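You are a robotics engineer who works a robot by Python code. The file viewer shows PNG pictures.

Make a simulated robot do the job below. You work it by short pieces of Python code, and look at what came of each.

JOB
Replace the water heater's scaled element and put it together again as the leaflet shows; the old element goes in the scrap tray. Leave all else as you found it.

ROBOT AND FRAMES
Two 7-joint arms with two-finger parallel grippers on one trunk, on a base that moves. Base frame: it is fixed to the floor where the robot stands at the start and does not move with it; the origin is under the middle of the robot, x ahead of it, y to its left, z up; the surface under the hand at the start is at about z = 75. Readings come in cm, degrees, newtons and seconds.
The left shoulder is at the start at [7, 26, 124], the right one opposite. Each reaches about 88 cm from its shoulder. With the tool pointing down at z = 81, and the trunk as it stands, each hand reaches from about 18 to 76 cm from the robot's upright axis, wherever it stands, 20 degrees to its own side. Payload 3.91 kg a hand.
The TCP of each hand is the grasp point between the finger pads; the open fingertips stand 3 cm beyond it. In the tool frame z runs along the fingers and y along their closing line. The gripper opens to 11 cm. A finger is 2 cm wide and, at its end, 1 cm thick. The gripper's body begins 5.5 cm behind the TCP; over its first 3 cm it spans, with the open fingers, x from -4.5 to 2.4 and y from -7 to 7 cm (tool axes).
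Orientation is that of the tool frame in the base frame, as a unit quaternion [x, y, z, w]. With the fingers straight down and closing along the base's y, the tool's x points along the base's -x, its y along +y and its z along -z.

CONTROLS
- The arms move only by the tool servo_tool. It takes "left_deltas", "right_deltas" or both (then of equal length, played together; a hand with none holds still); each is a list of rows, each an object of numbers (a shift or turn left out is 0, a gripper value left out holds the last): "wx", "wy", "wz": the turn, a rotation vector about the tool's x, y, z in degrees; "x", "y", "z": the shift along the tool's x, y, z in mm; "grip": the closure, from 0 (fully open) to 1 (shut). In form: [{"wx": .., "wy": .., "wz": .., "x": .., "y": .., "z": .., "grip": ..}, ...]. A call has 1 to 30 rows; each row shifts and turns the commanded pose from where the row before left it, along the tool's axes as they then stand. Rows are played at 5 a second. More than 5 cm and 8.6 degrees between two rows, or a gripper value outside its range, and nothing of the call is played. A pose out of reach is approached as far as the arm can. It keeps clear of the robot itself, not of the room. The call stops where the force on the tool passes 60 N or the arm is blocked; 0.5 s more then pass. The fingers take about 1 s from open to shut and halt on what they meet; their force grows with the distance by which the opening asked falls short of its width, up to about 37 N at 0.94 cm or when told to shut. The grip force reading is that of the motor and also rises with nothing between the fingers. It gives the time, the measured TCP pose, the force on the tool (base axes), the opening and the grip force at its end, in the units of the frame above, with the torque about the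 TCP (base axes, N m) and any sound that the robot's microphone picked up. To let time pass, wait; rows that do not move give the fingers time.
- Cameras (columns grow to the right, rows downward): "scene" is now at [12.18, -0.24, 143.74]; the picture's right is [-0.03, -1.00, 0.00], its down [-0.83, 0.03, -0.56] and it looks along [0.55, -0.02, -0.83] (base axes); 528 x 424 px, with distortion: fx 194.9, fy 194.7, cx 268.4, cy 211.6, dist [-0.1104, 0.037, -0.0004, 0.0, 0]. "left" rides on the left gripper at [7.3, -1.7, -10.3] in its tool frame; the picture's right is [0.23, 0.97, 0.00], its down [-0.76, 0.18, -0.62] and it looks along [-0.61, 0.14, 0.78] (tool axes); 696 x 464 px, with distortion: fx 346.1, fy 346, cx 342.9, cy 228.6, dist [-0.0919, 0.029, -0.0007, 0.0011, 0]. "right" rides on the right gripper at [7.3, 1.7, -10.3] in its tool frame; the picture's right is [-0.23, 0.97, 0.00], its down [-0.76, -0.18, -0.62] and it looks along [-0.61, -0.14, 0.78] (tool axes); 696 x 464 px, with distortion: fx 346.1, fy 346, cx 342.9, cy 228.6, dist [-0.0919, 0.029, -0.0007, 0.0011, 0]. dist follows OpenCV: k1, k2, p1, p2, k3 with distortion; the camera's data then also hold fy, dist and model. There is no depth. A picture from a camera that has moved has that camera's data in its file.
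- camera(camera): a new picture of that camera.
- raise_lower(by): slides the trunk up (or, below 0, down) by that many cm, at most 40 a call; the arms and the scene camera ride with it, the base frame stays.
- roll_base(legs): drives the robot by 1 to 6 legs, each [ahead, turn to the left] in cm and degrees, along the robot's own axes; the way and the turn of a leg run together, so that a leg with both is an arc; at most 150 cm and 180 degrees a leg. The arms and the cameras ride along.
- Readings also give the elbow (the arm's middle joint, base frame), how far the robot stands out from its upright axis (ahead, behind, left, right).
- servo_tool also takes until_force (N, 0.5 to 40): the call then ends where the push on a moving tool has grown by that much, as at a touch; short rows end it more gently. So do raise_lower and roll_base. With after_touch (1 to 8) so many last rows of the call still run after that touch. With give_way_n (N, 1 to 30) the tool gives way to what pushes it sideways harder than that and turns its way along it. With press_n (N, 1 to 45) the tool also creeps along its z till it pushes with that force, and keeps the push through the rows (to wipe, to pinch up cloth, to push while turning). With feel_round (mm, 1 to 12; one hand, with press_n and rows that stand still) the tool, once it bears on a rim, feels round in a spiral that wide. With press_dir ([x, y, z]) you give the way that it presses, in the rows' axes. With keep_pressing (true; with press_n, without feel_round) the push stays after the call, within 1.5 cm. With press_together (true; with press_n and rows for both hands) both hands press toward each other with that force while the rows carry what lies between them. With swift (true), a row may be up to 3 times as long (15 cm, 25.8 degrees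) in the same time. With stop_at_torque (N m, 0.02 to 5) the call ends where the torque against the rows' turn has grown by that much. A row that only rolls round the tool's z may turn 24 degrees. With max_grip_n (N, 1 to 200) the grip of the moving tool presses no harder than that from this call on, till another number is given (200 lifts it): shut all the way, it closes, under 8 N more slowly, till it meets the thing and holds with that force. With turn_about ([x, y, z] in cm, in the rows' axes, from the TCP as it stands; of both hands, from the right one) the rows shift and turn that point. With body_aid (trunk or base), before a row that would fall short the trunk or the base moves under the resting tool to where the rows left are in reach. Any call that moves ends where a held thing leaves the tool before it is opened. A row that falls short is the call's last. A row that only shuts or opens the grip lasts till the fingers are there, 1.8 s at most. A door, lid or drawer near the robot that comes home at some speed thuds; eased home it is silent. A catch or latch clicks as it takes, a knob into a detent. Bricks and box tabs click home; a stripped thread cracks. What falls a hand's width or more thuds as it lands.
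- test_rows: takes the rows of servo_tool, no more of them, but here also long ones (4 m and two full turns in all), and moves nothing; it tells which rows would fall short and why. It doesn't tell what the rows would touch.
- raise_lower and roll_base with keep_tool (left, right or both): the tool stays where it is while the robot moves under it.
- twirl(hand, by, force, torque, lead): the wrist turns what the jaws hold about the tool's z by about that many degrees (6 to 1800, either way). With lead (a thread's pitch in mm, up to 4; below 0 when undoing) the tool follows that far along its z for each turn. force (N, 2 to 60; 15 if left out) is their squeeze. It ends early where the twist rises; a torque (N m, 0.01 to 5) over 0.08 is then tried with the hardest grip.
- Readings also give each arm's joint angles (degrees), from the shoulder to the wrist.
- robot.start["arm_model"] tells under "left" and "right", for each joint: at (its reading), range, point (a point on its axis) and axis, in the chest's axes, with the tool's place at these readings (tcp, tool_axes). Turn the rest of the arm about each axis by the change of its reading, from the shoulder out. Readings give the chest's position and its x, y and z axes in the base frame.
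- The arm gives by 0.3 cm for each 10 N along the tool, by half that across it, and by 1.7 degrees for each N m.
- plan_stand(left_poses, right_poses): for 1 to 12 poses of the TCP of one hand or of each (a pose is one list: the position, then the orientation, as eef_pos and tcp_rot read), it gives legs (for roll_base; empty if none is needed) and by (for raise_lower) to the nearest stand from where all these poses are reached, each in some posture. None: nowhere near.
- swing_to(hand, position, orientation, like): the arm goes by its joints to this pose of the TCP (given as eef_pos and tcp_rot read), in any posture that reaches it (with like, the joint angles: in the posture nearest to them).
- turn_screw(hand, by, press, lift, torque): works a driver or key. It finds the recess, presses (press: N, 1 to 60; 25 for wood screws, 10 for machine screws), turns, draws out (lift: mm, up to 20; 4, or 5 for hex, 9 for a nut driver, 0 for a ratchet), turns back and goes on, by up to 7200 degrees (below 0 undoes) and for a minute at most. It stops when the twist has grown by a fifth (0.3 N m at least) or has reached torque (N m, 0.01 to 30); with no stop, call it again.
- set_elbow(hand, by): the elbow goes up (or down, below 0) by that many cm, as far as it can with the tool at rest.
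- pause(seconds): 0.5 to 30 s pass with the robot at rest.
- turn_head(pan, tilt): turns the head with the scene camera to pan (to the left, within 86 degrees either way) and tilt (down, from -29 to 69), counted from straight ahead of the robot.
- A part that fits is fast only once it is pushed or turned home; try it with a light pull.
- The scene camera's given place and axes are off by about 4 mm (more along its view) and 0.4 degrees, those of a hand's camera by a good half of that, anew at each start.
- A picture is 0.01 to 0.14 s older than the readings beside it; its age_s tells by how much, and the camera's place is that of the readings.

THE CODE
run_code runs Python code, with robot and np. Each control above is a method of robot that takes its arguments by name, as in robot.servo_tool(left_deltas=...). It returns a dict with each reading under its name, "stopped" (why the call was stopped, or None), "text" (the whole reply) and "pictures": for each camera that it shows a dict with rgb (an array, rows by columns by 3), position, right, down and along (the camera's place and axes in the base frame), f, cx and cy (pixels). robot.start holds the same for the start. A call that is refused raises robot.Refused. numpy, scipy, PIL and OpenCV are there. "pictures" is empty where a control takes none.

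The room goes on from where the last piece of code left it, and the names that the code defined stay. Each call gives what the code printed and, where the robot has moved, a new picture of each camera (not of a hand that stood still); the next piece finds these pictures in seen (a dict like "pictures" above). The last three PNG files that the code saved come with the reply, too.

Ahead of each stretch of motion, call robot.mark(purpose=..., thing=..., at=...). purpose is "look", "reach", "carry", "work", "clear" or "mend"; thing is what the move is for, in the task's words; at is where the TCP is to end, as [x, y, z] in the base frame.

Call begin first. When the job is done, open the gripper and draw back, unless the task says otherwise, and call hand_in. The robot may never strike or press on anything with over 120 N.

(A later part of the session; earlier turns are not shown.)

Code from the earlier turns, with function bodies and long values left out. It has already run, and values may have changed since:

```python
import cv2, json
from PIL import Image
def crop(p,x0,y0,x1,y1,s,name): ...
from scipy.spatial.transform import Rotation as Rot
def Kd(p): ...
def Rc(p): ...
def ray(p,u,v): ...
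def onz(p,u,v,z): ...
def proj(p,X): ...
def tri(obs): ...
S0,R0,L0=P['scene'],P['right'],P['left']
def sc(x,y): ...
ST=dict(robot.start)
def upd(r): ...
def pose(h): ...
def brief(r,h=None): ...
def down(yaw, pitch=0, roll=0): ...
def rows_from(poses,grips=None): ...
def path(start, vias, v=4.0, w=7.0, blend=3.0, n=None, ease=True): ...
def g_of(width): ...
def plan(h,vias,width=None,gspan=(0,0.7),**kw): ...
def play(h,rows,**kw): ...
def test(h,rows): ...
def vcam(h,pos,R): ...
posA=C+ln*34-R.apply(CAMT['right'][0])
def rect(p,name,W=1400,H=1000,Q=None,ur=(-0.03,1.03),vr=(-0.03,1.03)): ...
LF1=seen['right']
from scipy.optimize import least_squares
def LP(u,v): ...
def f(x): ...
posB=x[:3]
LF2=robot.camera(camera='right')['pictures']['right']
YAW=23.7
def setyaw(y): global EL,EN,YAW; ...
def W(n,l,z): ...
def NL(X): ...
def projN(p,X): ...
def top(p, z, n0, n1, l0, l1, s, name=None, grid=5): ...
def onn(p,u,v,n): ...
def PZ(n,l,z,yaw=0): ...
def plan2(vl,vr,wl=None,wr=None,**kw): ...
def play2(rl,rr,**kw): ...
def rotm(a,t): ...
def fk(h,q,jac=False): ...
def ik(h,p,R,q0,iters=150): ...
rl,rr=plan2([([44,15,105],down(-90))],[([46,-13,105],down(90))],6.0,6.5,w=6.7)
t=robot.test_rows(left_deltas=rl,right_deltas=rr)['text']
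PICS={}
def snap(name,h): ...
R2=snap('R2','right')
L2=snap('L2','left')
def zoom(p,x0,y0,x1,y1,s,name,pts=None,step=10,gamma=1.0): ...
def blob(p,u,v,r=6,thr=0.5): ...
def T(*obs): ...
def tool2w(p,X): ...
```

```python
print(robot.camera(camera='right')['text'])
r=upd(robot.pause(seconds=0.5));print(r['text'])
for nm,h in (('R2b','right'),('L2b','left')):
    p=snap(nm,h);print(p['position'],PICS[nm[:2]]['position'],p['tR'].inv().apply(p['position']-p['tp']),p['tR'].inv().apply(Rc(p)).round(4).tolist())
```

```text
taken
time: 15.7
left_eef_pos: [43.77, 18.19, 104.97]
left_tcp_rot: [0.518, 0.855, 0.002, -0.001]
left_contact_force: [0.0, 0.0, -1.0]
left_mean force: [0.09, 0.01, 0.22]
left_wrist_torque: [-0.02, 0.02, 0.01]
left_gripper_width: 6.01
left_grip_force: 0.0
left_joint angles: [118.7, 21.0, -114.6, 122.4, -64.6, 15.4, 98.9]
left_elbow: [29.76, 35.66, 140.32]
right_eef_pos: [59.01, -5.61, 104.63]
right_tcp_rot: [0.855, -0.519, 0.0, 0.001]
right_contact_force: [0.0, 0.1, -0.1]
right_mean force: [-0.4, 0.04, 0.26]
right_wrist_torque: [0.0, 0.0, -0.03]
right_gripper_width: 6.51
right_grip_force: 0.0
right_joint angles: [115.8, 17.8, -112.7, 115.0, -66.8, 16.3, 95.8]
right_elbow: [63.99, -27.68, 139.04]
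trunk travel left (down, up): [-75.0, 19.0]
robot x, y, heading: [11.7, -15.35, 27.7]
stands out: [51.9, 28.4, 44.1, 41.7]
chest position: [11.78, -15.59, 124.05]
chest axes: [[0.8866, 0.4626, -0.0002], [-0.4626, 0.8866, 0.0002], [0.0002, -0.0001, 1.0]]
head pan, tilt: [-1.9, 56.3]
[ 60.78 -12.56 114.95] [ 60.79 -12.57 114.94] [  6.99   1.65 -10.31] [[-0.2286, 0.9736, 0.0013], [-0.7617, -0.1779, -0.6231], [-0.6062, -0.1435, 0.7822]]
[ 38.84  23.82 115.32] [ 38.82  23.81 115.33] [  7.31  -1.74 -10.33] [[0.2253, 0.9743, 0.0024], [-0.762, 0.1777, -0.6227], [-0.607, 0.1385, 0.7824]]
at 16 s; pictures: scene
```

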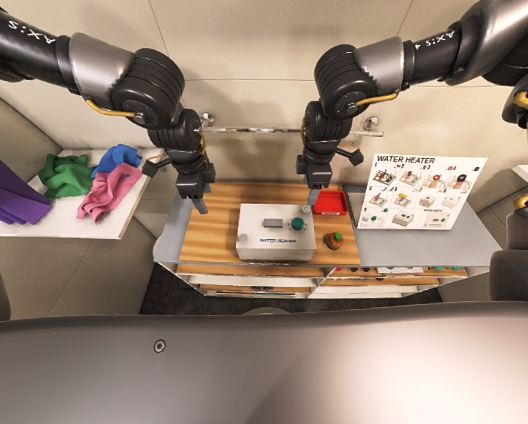

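```python
def orth(M):
    u,s,vt=np.linalg.svd(M);return u@vt
MN={'right':(np.array([7.3,1.7,-10.3]),orth(np.array([[-0.2268,0.9739,0],[-0.7624,-0.1775,-0.6223],[-0.6061,-0.1412,0.7828]]))),
    'left':(np.array([7.3,-1.7,-10.3]),orth(np.array([[0.2268,0.9739,0],[-0.7624,0.1775,-0.6223],[-0.6061,0.1412,0.7828]])))}
def cam2tool(p,h):
    c,A=MN[h];Rt=orth(Rc(p)).T@A;return np.array(p['position'])-Rt@c,Rot.from_matrix(Rt)
def fkw(h,r):
    P_,Rt,_=fk(h,r[h+'_joint angles']);Cx=orth(np.array(r['chest axes'])).T
    return Cx@P_+np.array(r['chest position']),Rot.from_matrix(Cx@Rt)
for p,h,r in ((R0,'right',robot.start),(L0,'left',robot.start),(R2,'right',ST),(L2,'left',ST)):
    a=cam2tool(p,h);b=fkw(h,r);print(h,'read',r[h+'_eef_pos'],'cam',a[0],'fk',b[0],'rot cam-read',(a[1]*Rot.from_quat(r[h+'_tcp_rot']).inv()).as_rotvec(degrees=True),(b[1]*Rot.from_quat(r[h+'_tcp_rot']).inv()).as_rotvec(degrees=True))
print(cam2tool(LF1,'right')[0],[72.28, -50.42, 99.44],posA)
print(cam2tool(LF2,'right')[0],[75.47, -42.15, 105.55],posB)
```

```text
right read [58.78, -23.43, 105.23] cam [ 58.76 -23.48 105.25] fk [ 58.78 -23.58 105.14] rot cam-read [0. 0. 0.] [ 0.06  0.06 -0.03]
left read [58.58, 23.94, 107.24] cam [ 58.67  23.94 107.24] fk [ 58.57  24.01 107.23] rot cam-read [ 0.06 -0.05  0.04] [0.   0.05 0.06]
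right read [59.01, -5.61, 104.63] cam [ 58.94  -5.31 104.64] fk [ 58.81  -5.6  104.68] rot cam-read [ 0.08 -0.06 -0.07] [ 0.08 -0.07 -0.11]
left read [43.77, 18.19, 104.97] cam [ 43.69  18.15 105.01] fk [ 43.64  18.11 105.08] rot cam-read [-0.1   0.09 -0.05] [-0.04  0.02 -0.16]
[ 72.21 -50.3   99.51] [72.28, -50.42, 99.44] [ 72.32 -50.31  99.54]
[ 75.52 -42.   105.59] [75.47, -42.15, 105.55] [ 75.79 -42.1  105.36]
at 16 s; pictures: none, as the robot has not moved
```

```python
EST={}
def fuse(h,p,r=None):
    r=ST if r is None else r
    a=cam2tool(p,h);b=fkw(h,r);c=(np.array(r[h+'_eef_pos']),Rot.from_quat(r[h+'_tcp_rot']))
    return 0.4*a[0]+0.2*b[0]+0.4*c[0],Rot.concatenate([a[1],b[1],c[1]]).mean(weights=[.45,.2,.35])
MC={h:(MN[h][0].copy(),MN[h][1].copy()) for h in MN}
def setcam(p):
    c,A=MC[p['hand']];p['position']=p['tp']+p['tR'].apply(c);A=p['tR'].apply(A)
    p['right'],p['down'],p['along']=A
def snap(name,h):
    p=dict(robot.camera(camera=h)['pictures'][h])
    if h!='scene':
        p['hand']=h;p['tp'],p['tR']=fuse(h,p);p['tp0'],p['tR0']=p['tp'].copy(),p['tR'];p['w']=ST[h+'_gripper_width'];setcam(p)
    if name: PICS[name]=p
    return p
def pose(h):
    p=snap(None,h);return p['tp'],p['tR']
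for p,h,r in ((R0,'right',robot.start),(L0,'left',robot.start),(R2,'right',ST),(L2,'left',ST)):
    p['tp'],p['tR']=fuse(h,p,r);p['tp0'],p['tR0']=p['tp'].copy(),p['tR'];p['w']=r[h+'_gripper_width'];setcam(p)
def rep(r,h):
    p,R=pose(h);M=R.as_matrix()
    print(h,'nlz',NL(p),'tilt',np.degrees([M[:,2]@EN,M[:,2]@EL]),'yaw %.1f'%((np.degrees(np.arctan2(-M[0,1],M[1,1]))-YAW+180)%360-180),'F',NL(r[h+'_contact_force']),'T',NL(r[h+'_wrist_torque']),'w',r[h+'_gripper_width'],'gf',r[h+'_grip_force'],'q7',r[h+'_joint angles'][6],'t',r['time'],'stopped:',r['stopped'],{k:v for k,v in r.items() if k not in robot.start and 'joints allow' not in k})
def D(yaw): return down(YAW+yaw)
def go(h,vias,width=None,check=True,kw={},**k):
    rows=plan(h,[(W(*v[:3]),D(v[3]) if np.isscalar(v[3]) else v[3]) for v in vias],width,**k)
    if check:
        t=robot.test_rows(**{h+'_deltas':rows[:30]})['text']
        if 'short' in t: raise Exception(t)
    r=play(h,rows,**kw);rep(r,h);return r
def mark(p,t,nlz): robot.mark(purpose=p,thing=t,at=W(*nlz).round(1).tolist())
dots0=[(367,59),(396,61.5),(344,77),(339,104),(352.5,125.5),(377,133),(401,122.5)]
print(np.array([NL(onz(R2,*blob(R2,u,v,5),87.3)) for u,v in dots0]))
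for z in (89,89.5,90): print(NL(onz(R2,378,104,z)))
mark('reach','knob',(49.3,-27.8,90.8))
r=go('right',[(49.3,-27.8,96,90)],width=6.0)
R3=snap('R3','right')
```

```text
[[ 49.23 -30.84  87.3 ]
 [ 47.15 -30.28  87.3 ]
 [ 51.14 -29.87  87.3 ]
 [ 51.91 -27.87  87.3 ]
 [ 51.14 -25.89  87.3 ]
 [ 49.24 -24.95  87.3 ]
 [ 47.16 -25.46  87.3 ]]
[ 48.92 -27.92  89.  ]
[ 48.94 -28.09  89.5 ]
[ 48.96 -28.26  90.  ]
right nlz [ 49.13 -27.94  95.95] tilt [-0.1  -0.17] yaw 90.2 F [ 1.08 -0.28  0.7 ] T [-0.01  0.02  0.01] w 5.99 gf 0.1 q7 102.1 t 16.7 stopped: None {}
at 17 s; pictures: scene, right
```

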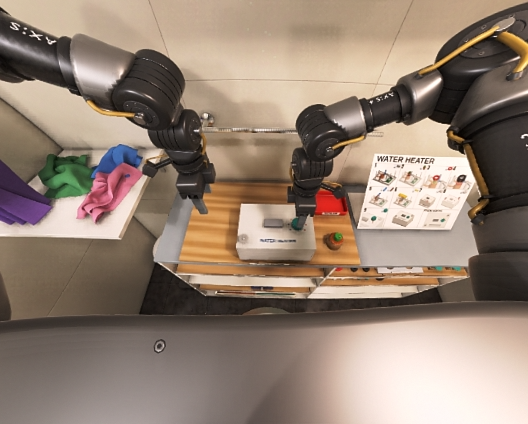

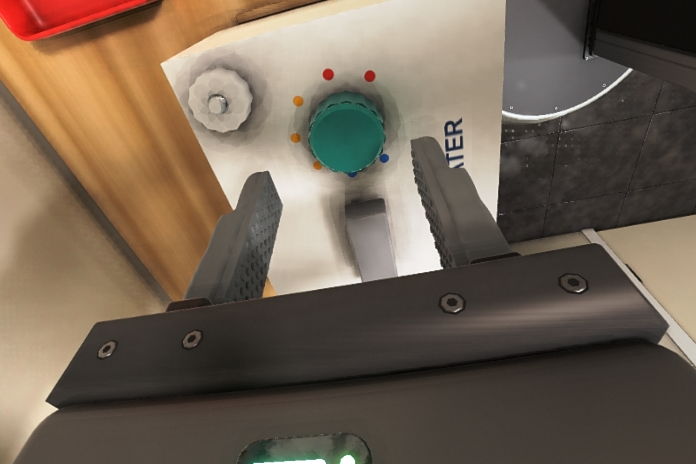

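```python
def circ(n,l,z,r,k=48):
    a=np.linspace(0,2*np.pi,k,endpoint=False);return np.array([W(n+r*np.cos(t),l+r*np.sin(t),z) for t in a])
d3=[(328,74),(370,76),(298,101),(295.5,138),(318,165),None,(385,158.5)]
for a,b in zip(dots0,d3):
    if b: print(T((R2,*blob(R2,*a,5)),(R3,*blob(R3,*b,7))),NL(onz(R3,*blob(R3,*b,7),87.3)))
_=zoom(R3,150,40,450,260,4,'a.png',pts=np.r_[proj(R3,circ(48.96,-27.9,89.4,1.9)),proj(R3,circ(48.96,-27.9,87.5,1.9)),proj(R3,circ(54.85,-31.05,88.4,1.6))])
_=zoom(R0,180,100,540,260,4,'b.png')
_=zoom(L0,150,100,510,260,4,'c.png')
```

```text
(array([ 49.24, -30.92,  87.7 ]), [0.01, 0.01]) [ 49.28 -30.83  87.3 ]
(array([ 47.18, -30.34,  87.59]), [0.01, 0.01]) [ 47.17 -30.26  87.3 ]
(array([ 51.12, -29.99,  87.79]), [0.01, 0.01]) [ 51.22 -29.84  87.3 ]
(array([ 51.87, -28.05,  87.88]), [0.01, 0.01]) [ 52.   -27.81  87.3 ]
(array([ 51.1 , -26.19,  88.11]), [0.02, 0.02]) [ 51.25 -25.77  87.3 ]
(array([ 47.21, -25.7 ,  87.91]), [0.02, 0.02]) [ 47.18 -25.36  87.3 ]
at 17 s; pictures: a.png, b.png, c.png
```

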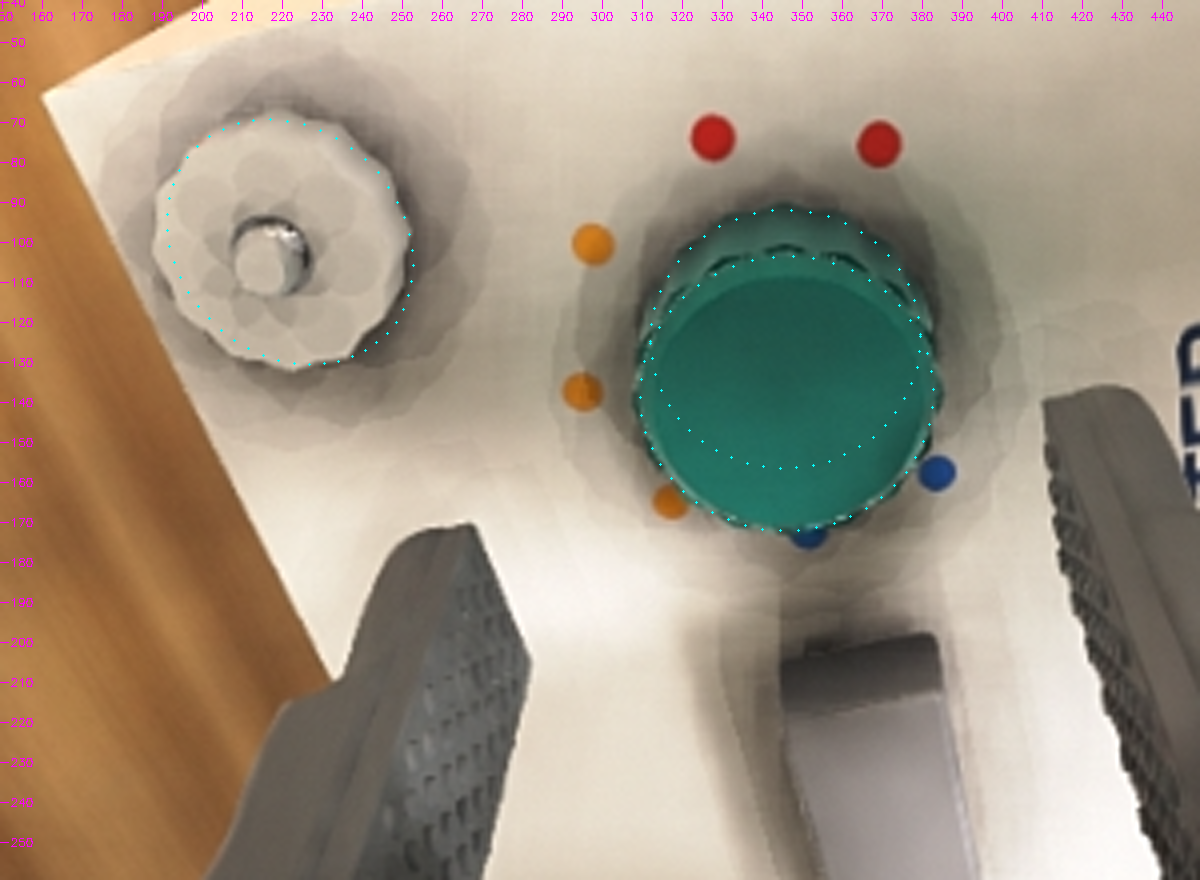

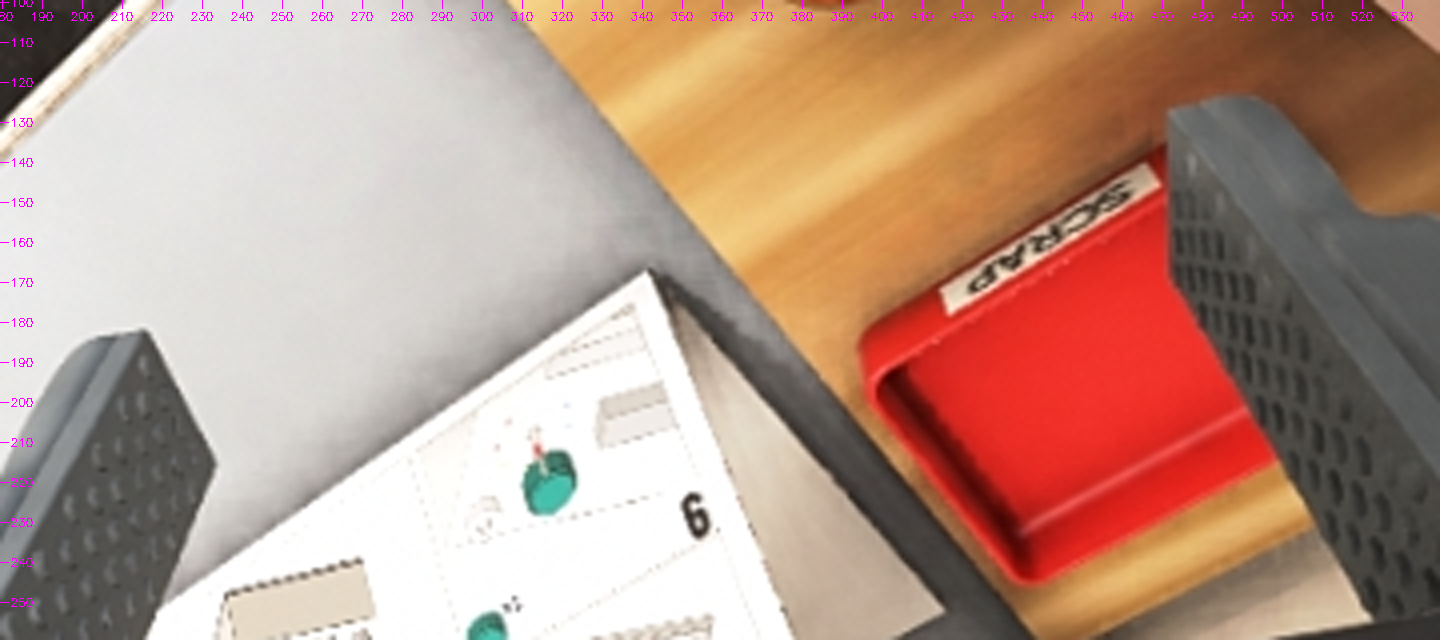

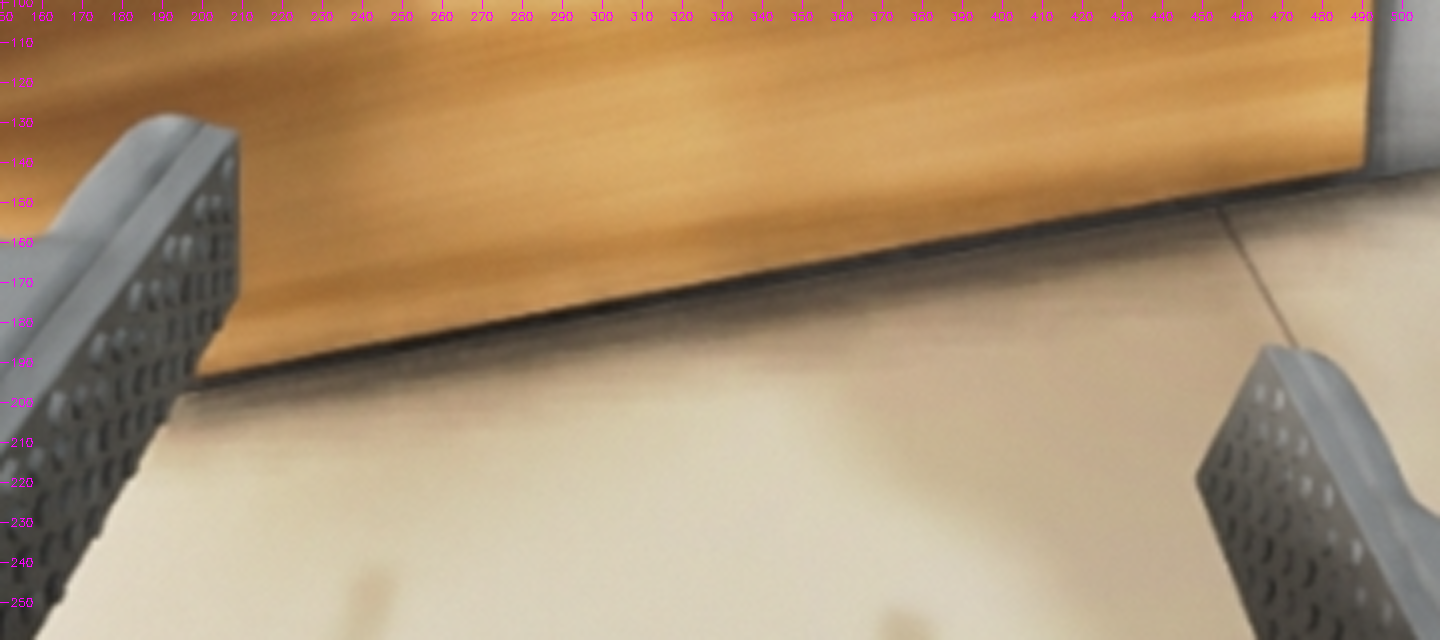

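```python
OBS=[]  # (pic, point name, u, v, sigma)
FOB=[('R0',1,1,471.7,127.3),('R0',-1,1,472,169),('R0',1,-1,215.8,182),('R0',-1,-1,233.5,215.5),
     ('R2',1,1,416.3,138),('R2',1,-1,262.3,171.8),('R2',-1,-1,277.3,206.5),('R3',1,1,410.3,140),('R3',1,-1,267.2,170.5),('R3',-1,-1,282.3,205.3),
     ('L0',1,1,465.7,186),('L0',-1,1,448.3,219),('L0',1,-1,209.2,132.5),('L0',-1,-1,209.2,174),('L2',1,1,413.5,174.3),('L2',-1,1,399,209),('L2',1,-1,270.7,144.7)]
for i,(a,b) in enumerate(zip(dots0,d3)):
    OBS.append(('R2','dot%d'%i,*blob(R2,*a,5),0.3))
    if b: OBS.append(('R3','dot%d'%i,*blob(R3,*b,7),0.3))
OBS+=[('R0','dot0',*blob(R0,554,17),0.3),('R0','dot2',*blob(R0,575,32),0.3),('L2','dot5',301.2,287.7,0.5),
 ('R2','cBR',249.8,43.5,0.6),('R0','cBR',555,125,0.6),('R3','cBR',159.8,62.7,0.6),
 ('R2','h1',378.3,221.8,0.8),('L2','h1',324.5,250.3,0.8),('R2','h2',405.2,218.6,0.8),('L2','h2',300.6,245.8,0.8),
 ('R2','h3',370.5,166.5,0.8),('L2','h3',313,288,0.8),('R2','h4',400,162,0.8),('L2','h4',290.3,284,0.8),('R3','h3',346,217.5,0.8),('R3','h4',385.2,212,0.8),
 ('R2','studR',291,74.5,0.6),('R0','studR',584,88,0.8),('R3','studR',214.3,107,0.6)]
PLANES=[['dot%d'%i for i in range(7)]+['cBR'],['h1','h2','h3','h4']]
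PTS={}
def BA(verbose=True):
    global FING
    names=sorted({o[1] for o in OBS});pics=sorted({o[0] for o in OBS})
    X0=[]
    for nme in names:
        ob=[(PICS[o[0]],o[2],o[3]) for o in OBS if o[1]==nme]
        X0.append(tri(ob)[0] if len(ob)>1 else onz(*ob[0],87.3))
    ni={n:i for i,n in enumerate(names)};pi={n:i for i,n in enumerate(pics)}
    def unpack(x):
        M={h:(MN[h][0]+x[6*k:6*k+3],Rot.from_rotvec(x[6*k+3:6*k+6],degrees=True).apply(MN[h][1])) for k,h in enumerate(('right','left'))}
        F=x[12:15];dP=x[15:15+6*len(pics)].reshape(-1,6);X=x[15+6*len(pics):].reshape(-1,3);return M,F,dP,X
    def pj(c,A,Xt):
        q=dict(R0);q.update(position=c,right=A[0],down=A[1],along=A[2]);return np.array(projN(q,Xt)).T
    byp={n:[o for o in OBS if o[0]==n] for n in pics}
    def f(x):
        M,F,dP,X=unpack(x);res=[]
        for n in pics:
            p=PICS[n];d=dP[pi[n]];tp=p['tp0']+d[:3];tR=Rot.from_rotvec(d[3:],degrees=True)*p['tR0']
            ob=byp[n];uv=pj(*M[p['hand']],tR.inv().apply(X[[ni[o[1]] for o in ob]]-tp))
            res.append(((uv-np.array([o[2:4] for o in ob]))/np.array([o[4] for o in ob])[:,None]).ravel())
        for n,sx,sy,u,v in FOB:
            p=PICS[n];res.append((pj(*M[p['hand']],np.array([sx*F[0],sy*(p['w']/2+F[1]),F[2]]))-[u,v])/0.7)
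        res.append(x[:12]/np.array([.2,.2,.25,.25,.25,.25]*2));res.append((F-[1,0,3])/[.1,.05,.1]);res.append((dP/np.array([.06]*3+[.06]*3)).ravel())
        for pl in PLANES:
            z=X[[ni[a] for a in pl if a in ni],2];res.append((z-z.mean())/0.02)
        return np.concatenate(res)
    x0=np.r_[np.zeros(12),1,0,3,np.zeros(6*len(pics)),np.ravel(X0)]
    s=least_squares(f,x0,loss='soft_l1',f_scale=2);M,F,dP,X=unpack(s.x);FING=F
    cov=np.linalg.inv(s.jac.T@s.jac)
    for h in M: MC[h]=M[h]
    for n in pics:
        p=PICS[n];d=dP[pi[n]];p['tp']=p['tp0']+d[:3];p['tR']=Rot.from_rotvec(d[3:],degrees=True)*p['tR0']
    for p in PICS.values():
        if 'tp0' in p: setcam(p)
    for n in names: PTS[n]=NL(X[ni[n]])
    if verbose:
        print('rms',np.sqrt((s.fun**2).mean()),'max',np.abs(s.fun).max());print('mount',s.x[:12],'sd',np.sqrt(np.diag(cov))[:12]);print('finger',F)
        print({n:PTS[n].round(2).tolist() for n in names});print({n:dP[pi[n]].round(2).tolist() for n in pics})
BA()
```

```text
rms 0.5416890975351345 max 2.494657676450629
mount [-0.01  0.01  0.09 -0.08 -0.05 -0.01  0.21  0.1   0.21 -0.17 -0.12  0.06] sd [0.06 0.05 0.1  0.15 0.17 0.13 0.06 0.05 0.11 0.18 0.21 0.12]
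finger [0.96 0.06 2.95]
{'cBR': [57.31, -33.54, 87.75], 'dot0': [49.18, -30.93, 87.75], 'dot1': [47.14, -30.38, 87.75], 'dot2': [51.06, -29.98, 87.75], 'dot3': [51.81, -28.01, 87.75], 'dot4': [51.07, -26.05, 87.75], 'dot5': [49.18, -25.13, 87.75], 'dot6': [47.14, -25.64, 87.75], 'h1': [50.1, -17.14, 89.38], 'h2': [47.64, -17.12, 89.39], 'h3': [50.06, -23.01, 89.38], 'h4': [47.64, -22.96, 89.38], 'studR': [54.65, -31.24, 89.63]}
{'L2': [0.01, -0.01, 0.02, -0.01, -0.01, -0.0], 'R0': [0.01, -0.0, 0.02, 0.0, 0.0, -0.01], 'R2': [-0.01, 0.0, 0.02, -0.0, -0.0, 0.03], 'R3': [-0.01, 0.0, -0.06, 0.01, 0.01, -0.01]}
at 17 s; pictures: none, as the robot has not moved
```

```python
KNOB=np.array([48.9,-28.03])
def grip(h,g=1.0,n=1,**kw):
    r=play(h,[{'grip':g}]+[{}]*n,**kw);rep(r,h);return r
r=go('right',[(*KNOB,91.15,90)],v=2.0,kw=dict(until_force=6))
R4=snap('R4','right')
if not r['stopped']:
    r=grip('right',1.0,2,max_grip_n=30)
    R5=snap('R5','right')
```

```text
right nlz [ 49.07 -27.89  91.11] tilt [ 0.3 -0.1] yaw 89.7 F [-0.94  0.1  -0.2 ] T [-0.02 -0.01  0.01] w 5.99 gf 0.1 q7 100.8 t 19.1 stopped: None {}
right nlz [ 48.87 -27.92  91.16] tilt [0.15 0.38] yaw 89.9 F [-3.63  0.23  1.2 ] T [-0.   -0.03 -0.02] w 3.86 gf 29.1 q7 100.4 t 20.6 stopped: None {'left_mean force': [0.08, -0.16, -0.08], 'right_mean force': [-1.73, -0.98, 0.16]}
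at 21 s; pictures: scene, right
```

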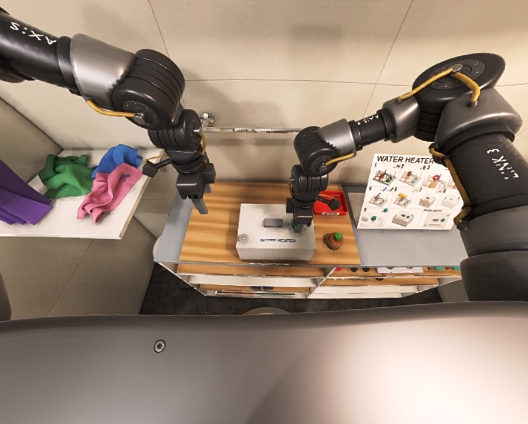

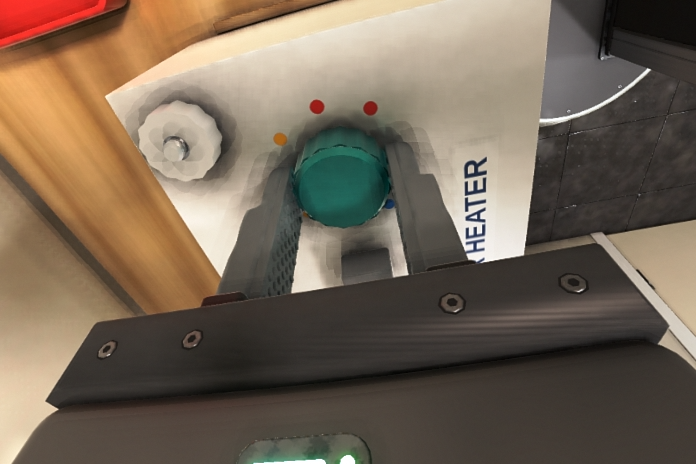

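```python
mark('work','knob',(*KNOB,94.2))
r=play('right',[{'z':-2},{'z':-3},{'z':-3},{'z':-4},{'z':-4},{'z':-5},{'z':-5},{'z':-5}],until_force=25);rep(r,'right');print(r['text'][-300:])
R6=snap('R6','right')
```

```text
right nlz [ 48.92 -27.78  94.44] tilt [0.14 0.33] yaw 89.9 F [-0.46  0.43  0.4 ] T [0.04 0.01 0.02] w 3.86 gf 29.4 q7 102.4 t 22.7 stopped: None {'heard': 'pop'}
0, -280.0]
trunk travel left (down, up): [-75.0, 19.0]
robot x, y, heading: [11.7, -15.35, 27.7]
stands out: [49.8, 28.4, 44.1, 39.4]
chest position: [11.8, -15.55, 124.21]
chest axes: [[0.8866, 0.4626, -0.0001], [-0.4626, 0.8866, -0.0002], [0.0, 0.0002, 1.0]]
head pan, tilt: [-1.9, 56.3]
heard: pop
at 23 s; pictures: scene, right
```

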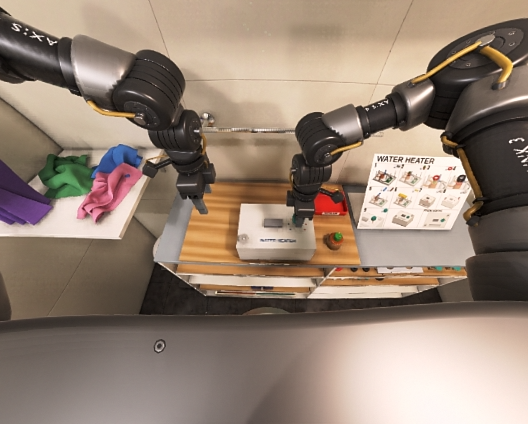

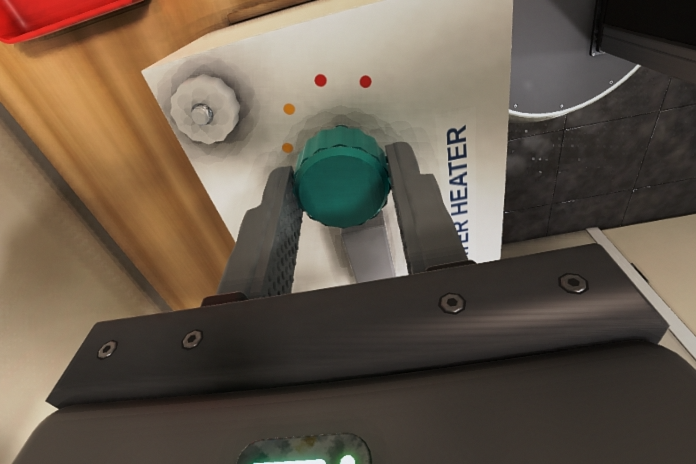

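```python
PL={}
def touch(h,dist,force=4,step=2.5,**kw):
    n=int(np.ceil(dist*10/step));r=play(h,[{'z':dist*10/n}]*n,until_force=force,**kw);rep(r,h);return r
mark('carry','knob',(49.5,-66.5,78.4))
r=go('right',[(49,-33,95,90),(49.3,-56,92,90),(49.5,-66.5,84,90),(49.5,-66.5,80,90)],v=4.4)
R7=snap('R7','right')
r=touch('right',2.4)
R8=snap('R8','right')
```

```text
right nlz [ 49.63 -66.5   79.96] tilt [ 0.16 -0.24] yaw 89.9 F [ 0.37 -0.39 -0.5 ] T [ 0.02 -0.01  0.01] w 3.86 gf 29.4 q7 34.5 t 26.3 stopped: None {}
right nlz [ 49.72 -66.57  78.35] tilt [ 0.17 -0.09] yaw 89.9 F [0.32 1.17 0.3 ] T [-0.01  0.    0.02] w 3.86 gf 29.1 q7 33.6 t 28.7 stopped: stopped in row 9 (right hand): the force on the tool changed by as much as was asked; the commanded pose now lies on the row's line, as far along as the tool got {'stopped in row 9 (right hand)': "the force on the tool changed by as much as was asked; the commanded pose now lies on the row's line, as far along as the tool got"}
at 29 s; pictures: scene, right
```

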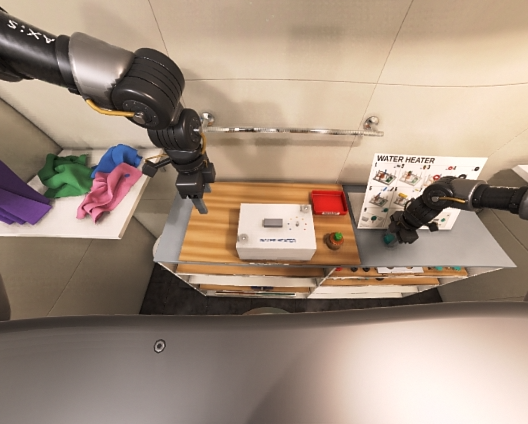

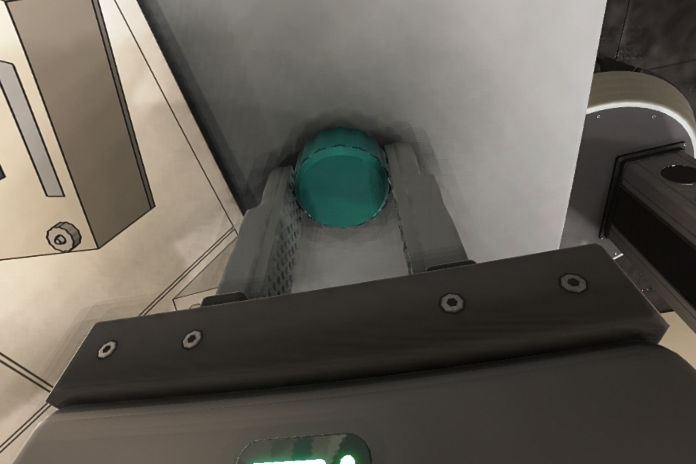

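```python
PL['knob']=NL(R8['tp'])
mark('clear','knob',(49.6,-66.5,84))
r=play('right',[{'grip':g_of(5.2)}]);R9=snap('R9','right')
mark('reach','rear right cover nut',(54.7,-31.25,91))
r=go('right',[(49.6,-66.5,85,90),(50,-56,93,90),(54,-37,96,90),(54.7,-31.25,94.5,90)],v=4.4)
R10=snap('R10','right')
_=zoom(R10,200,40,500,260,4,'a.png')
_=zoom(R4,90,60,450,260,4,'b.png')
_=zoom(R9,250,100,450,260,5,'c.png')
```

```text
right nlz [ 54.63 -31.37  94.36] tilt [-0.22 -0.15] yaw 89.9 F [-0.34 -0.5   0.5 ] T [-0.    0.02 -0.01] w 5.2 gf 0.0 q7 87.3 t 33.1 stopped: None {}
at 33 s; pictures: scene, right, a.png, b.png, c.png
```

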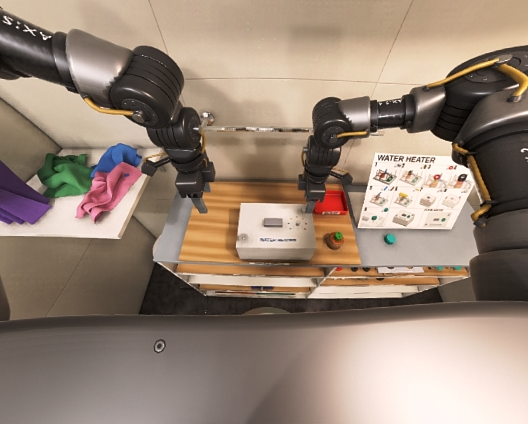

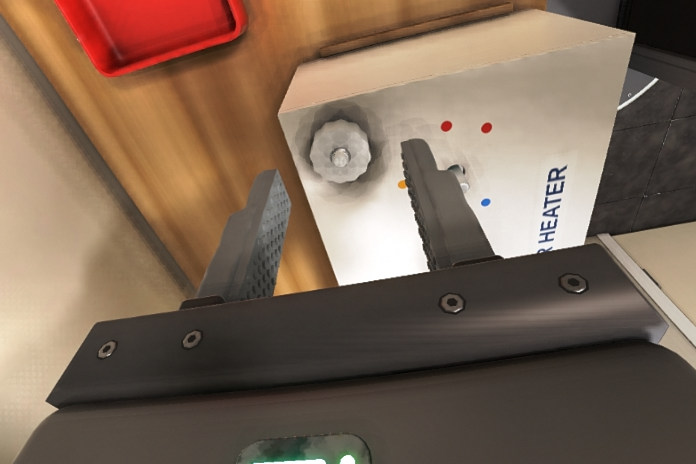

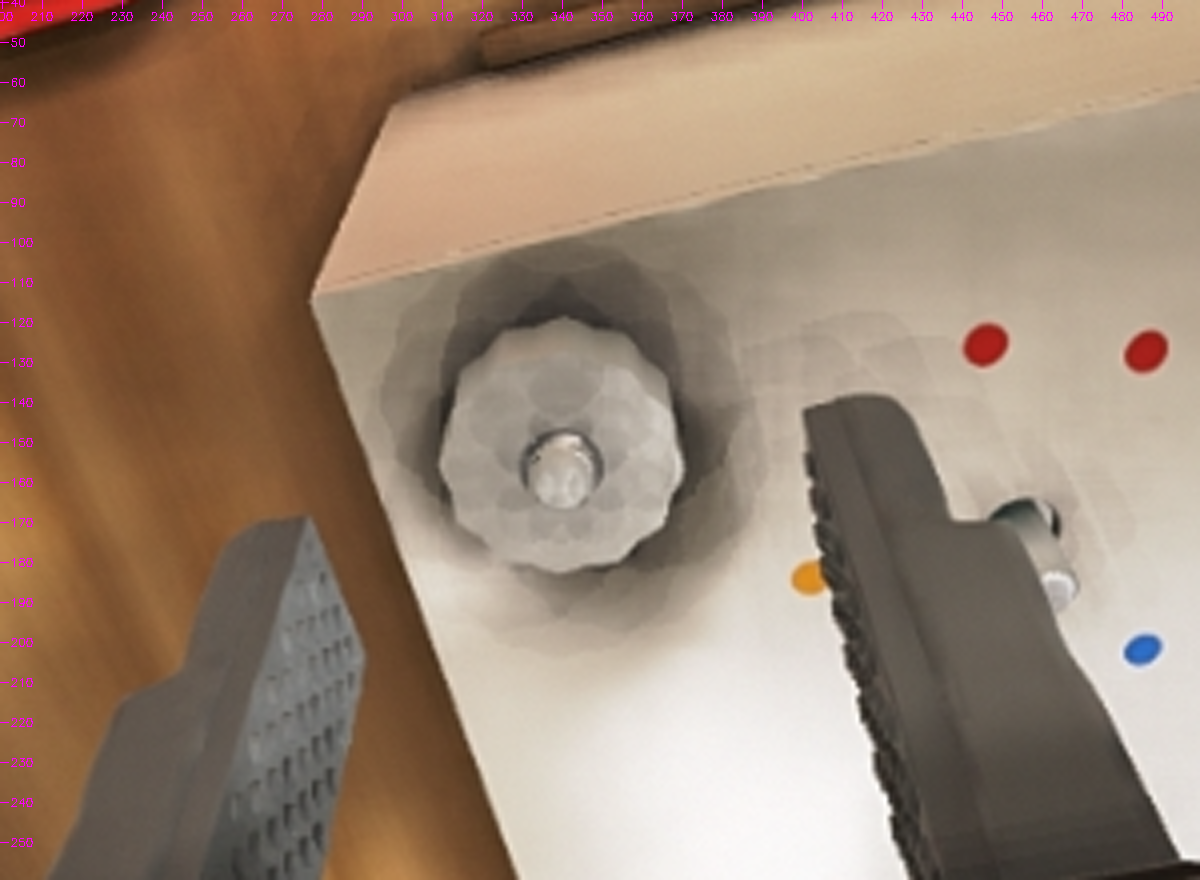

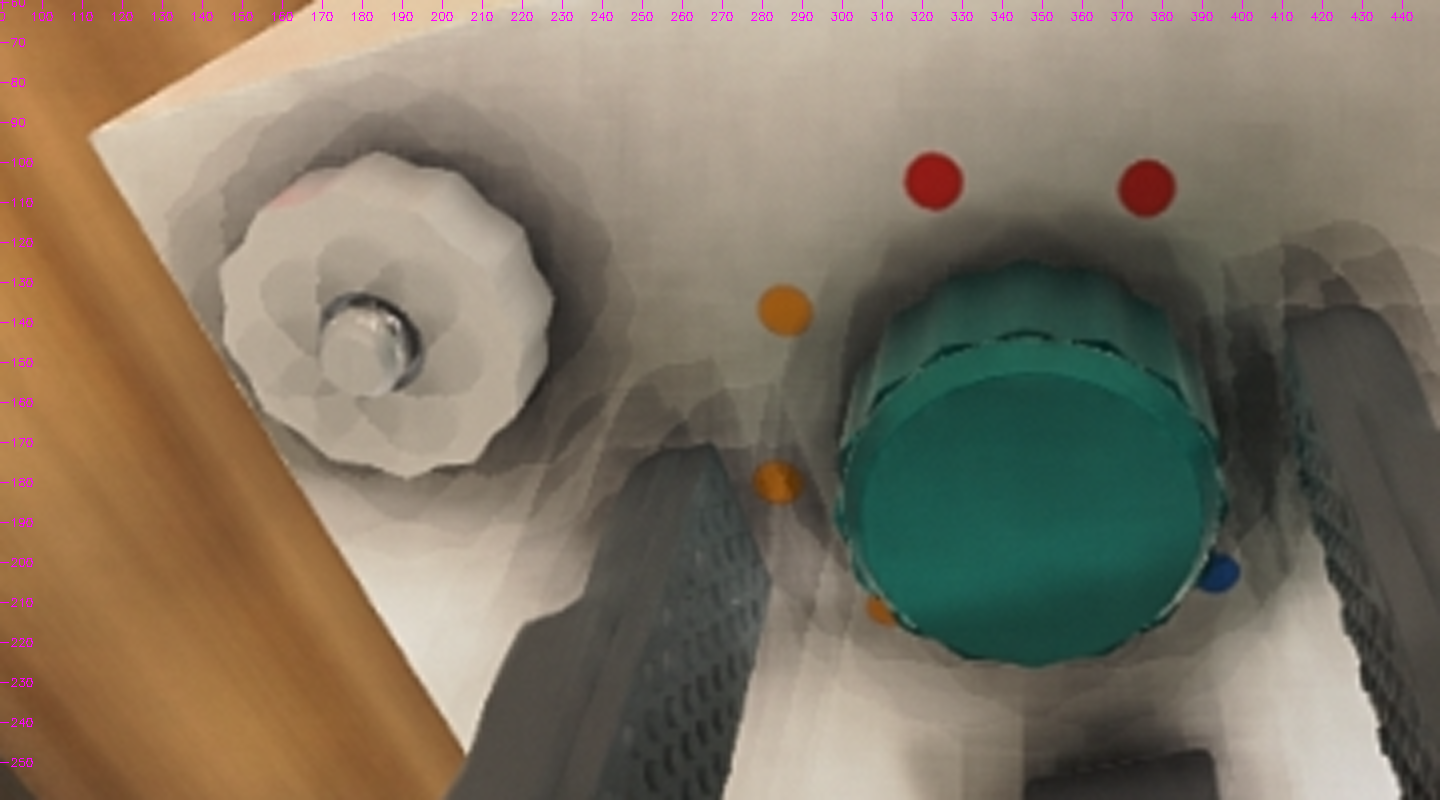

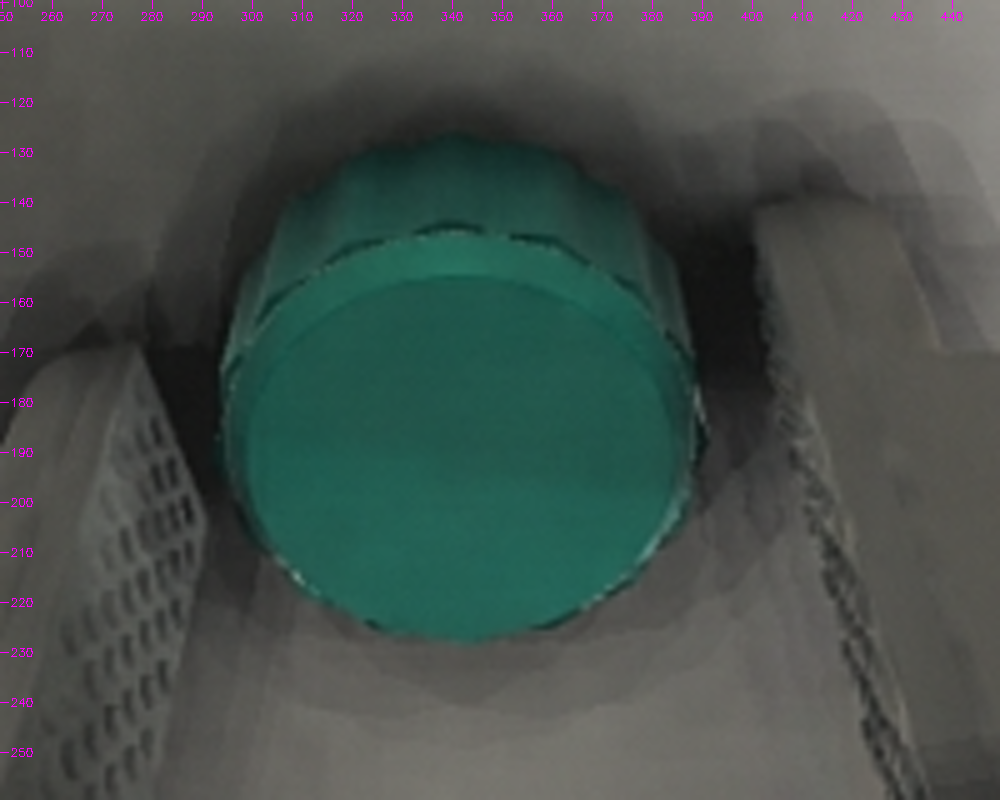

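```python
def addblob(pn,name,r=8,sig=0.3):
    p=PICS[pn];u,v=proj(p,W(*PTS[name]))[0];b=blob(p,u,v,r);b=blob(p,*b,r);OBS.append((pn,name,*b,sig));return np.round(np.array(b)-[u,v],1)
for pn,ds,rr in (('R4',[0,1,2,3],10),('R5',[0,1,2],10),('R6',[0,1,2],9),('R10',[0,1,6],8)):
    print(pn,[addblob(pn,'dot%d'%i,rr).tolist() for i in ds])
OBS+=[('R4','cBR',111.5,93,0.6),('R10','cBR',277,113.5,0.6),('R4','studR',179,149.5,0.6),('R10','studR',339.3,160,0.6),
      ('R10','nutRtop',340,154.5,0.8),('R4','nutRtop',182.3,145,0.8),('R3','nutRtop',217.3,103.5,0.8),('R2','nutRtop',291.3,73.5,0.8)]
FOB+=[('R10',1,1,400.5,141.8),('R10',1,-1,276.5,168.5),('R10',-1,-1,290.8,204)]
BA()
```

```text
R4 [[1.2, 0.5], [0.8, 0.5], [1.3, 0.2], [1.0, -0.1]]
R5 [[-0.4, 1.0], [-0.4, 0.7], [-0.2, 1.0]]
R6 [[-1.4, 1.3], [-1.5, 1.0], [-1.2, 1.3]]
R10 [[-1.9, 0.4], [-2.0, 0.2], [-1.4, 0.1]]
rms 0.5080437622686547 max 2.373226631222186
mount [ 0.01  0.02  0.07 -0.07 -0.07  0.    0.2   0.09  0.19 -0.2  -0.03  0.03] sd [0.05 0.04 0.1  0.13 0.15 0.12 0.06 0.05 0.1  0.18 0.19 0.12]
finger [0.96 0.07 2.96]
{'cBR': [57.37, -33.51, 87.69], 'dot0': [49.21, -30.91, 87.69], 'dot1': [47.16, -30.36, 87.69], 'dot2': [51.09, -29.94, 87.69], 'dot3': [51.85, -27.98, 87.69], 'dot4': [51.11, -26.01, 87.7], 'dot5': [49.21, -25.09, 87.69], 'dot6': [47.16, -25.6, 87.69], 'h1': [50.12, -17.09, 89.35], 'h2': [47.66, -17.08, 89.36], 'h3': [50.09, -22.97, 89.35], 'h4': [47.67, -22.92, 89.35], 'nutRtop': [54.7, -31.22, 89.18], 'studR': [54.73, -31.18, 89.51]}
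{'L2': [0.01, 0.0, 0.01, -0.0, -0.01, 0.0], 'R0': [0.01, 0.0, 0.02, 0.01, 0.0, -0.01], 'R10': [-0.05, -0.02, -0.01, -0.0, 0.01, -0.02], 'R2': [0.01, 0.03, 0.03, 0.0, -0.01, 0.04], 'R3': [0.0, 0.03, -0.07, 0.01, 0.01, -0.0], 'R4': [0.06, -0.01, 0.06, -0.0, -0.01, 0.01], 'R5': [0.0, -0.01, -0.02, -0.0, 0.0, -0.01], 'R6': [-0.04, -0.04, -0.02, -0.0, 0.01, -0.01]}
at 33 s; pictures: none, as the robot has not moved
```

```python
START={}
def pose(h):
    if h in START:
        p=START.pop(h);return p['tp'],p['tR']
    p=snap(None,h);return p['tp'],p['tR']
NUTR=np.array([54.72,-31.2])
START['right']=R10
r=go('right',[(*NUTR,91.0,90)],width=4.4,v=1.6,kw=dict(until_force=6))
R11=snap('R11','right')
if not r['stopped']:
    mark('work','rear right cover nut',(*NUTR,92))
    r=upd(robot.twirl(hand='right',by=-720,force=20,torque=0.8,lead=-2.5));rep(r,'right');print(r['text'][:600])
    R12=snap('R12','right')
```

```text
right nlz [ 54.62 -31.06  91.06] tilt [ 0.19 -0.19] yaw 90.4 F [ 0.6  -0.61  0.4 ] T [-0.   -0.01 -0.04] w 4.37 gf 0.2 q7 85.8 t 34.9 stopped: None {}
right nlz [ 54.62 -31.15  91.4 ] tilt [-0.47  0.43] yaw -89.5 F [0.26 0.32 0.1 ] T [ 0.02  0.01 -0.01] w 4.51 gf 0.0 q7 -97.1 t 85.5 stopped: None {'left_mean force': [0.09, -0.07, -0.01], 'right_mean force': [0.14, -0.01, 0.32], 'fingers rolled': -720.0, 'strokes': 5}
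time: 85.5
left_eef_pos: [43.76, 18.21, 104.96]
left_tcp_rot: [0.518, 0.855, 0.002, -0.001]
left_contact_force: [-0.4, 0.3, 0.3]
left_mean force: [0.09, -0.07, -0.01]
left_wrist_torque: [0.0, 0.0, 0.03]
left_gripper_width: 6.01
left_grip_force: 0.0
left_joint angles: [118.7, 21.0, -114.7, 122.4, -64.6, 15.4, 98.9]
left_elbow: [29.92, 35.44, 140.28]
right_eef_pos: [62.64, -5.69, 91.4]
right_tcp_rot: [0.536, 0.844, -0.001, -0.005]
right_contact_force: [0.1, 0.4, 0.1]
right_mean force: [0.14, -0.01, 0.32]
right_wrist_torque: [0.01, 0.02, -0.01]
right_gripper_width: 4.51
right_grip_force: 0.0
righ
at 86 s; pictures: scene, right
```

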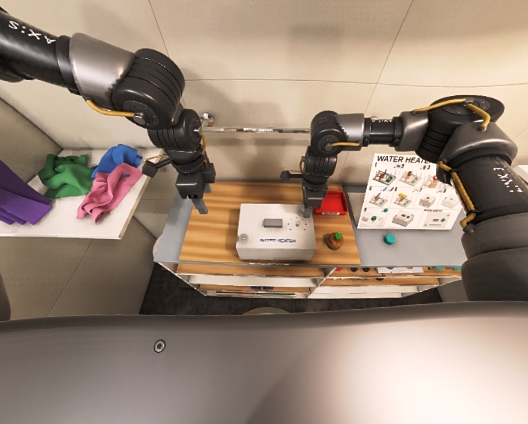

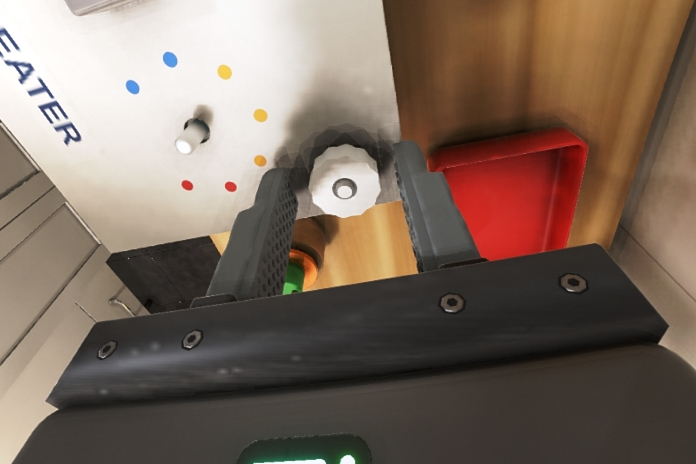

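```python
for pn,ds,rr in (('R12',[0,1,2,3,4,5,6],9),):
    print(pn,[addblob(pn,'dot%d'%i,rr).tolist() for i in ds])
BA()
_=zoom(R12,150,90,450,240,4,'a.png',pts=np.r_[proj(R12,circ(*NUTR,89.7,1.6)),proj(R12,circ(*NUTR,89.51,0.4,16)),proj(R12,circ(48.95,-28.0,89.6,0.35,16)),proj(R12,circ(48.95,-28.0,87.7,0.6,16))])
_=zoom(R11,150,90,450,240,4,'b.png',pts=np.r_[proj(R11,circ(*NUTR,89.18,1.6)),proj(R11,circ(*NUTR,89.51,0.4,16))])
```

```text
R12 [[-0.3, 1.4], [0.1, 1.5], [-0.4, 1.6], [-0.7, 1.8], [-1.1, 2.3], [-1.0, 1.3], [-0.1, 2.2]]
rms 0.5028912825827464 max 2.339711589390182
mount [ 0.03  0.04  0.06 -0.03 -0.12  0.03  0.22  0.09  0.18 -0.19 -0.08  0.04] sd [0.05 0.04 0.1  0.12 0.14 0.11 0.05 0.05 0.1  0.18 0.17 0.12]
finger [0.96 0.08 2.96]
{'cBR': [57.34, -33.52, 87.75], 'dot0': [49.2, -30.93, 87.75], 'dot1': [47.16, -30.38, 87.75], 'dot2': [51.08, -29.97, 87.75], 'dot3': [51.84, -28.0, 87.75], 'dot4': [51.08, -26.04, 87.76], 'dot5': [49.19, -25.09, 87.74], 'dot6': [47.16, -25.64, 87.75], 'h1': [50.12, -17.11, 89.38], 'h2': [47.65, -17.09, 89.38], 'h3': [50.08, -22.99, 89.37], 'h4': [47.66, -22.94, 89.38], 'nutRtop': [54.68, -31.24, 89.23], 'studR': [54.71, -31.2, 89.56]}
{'L2': [0.01, -0.0, 0.01, -0.01, -0.01, -0.0], 'R0': [0.01, 0.01, 0.02, 0.01, -0.0, -0.01], 'R10': [-0.07, -0.02, -0.01, -0.0, 0.01, -0.02], 'R12': [0.01, 0.02, 0.0, -0.0, 0.0, -0.03], 'R2': [-0.0, 0.01, 0.03, 0.0, -0.01, 0.05], 'R3': [0.0, 0.03, -0.08, 0.01, 0.01, 0.01], 'R4': [0.06, -0.01, 0.06, 0.0, -0.01, 0.02], 'R5': [0.01, -0.01, -0.02, -0.0, 0.0, -0.01], 'R6': [-0.04, -0.04, -0.02, -0.0, 0.01, -0.01]}
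at 86 s; pictures: a.png, b.png
```

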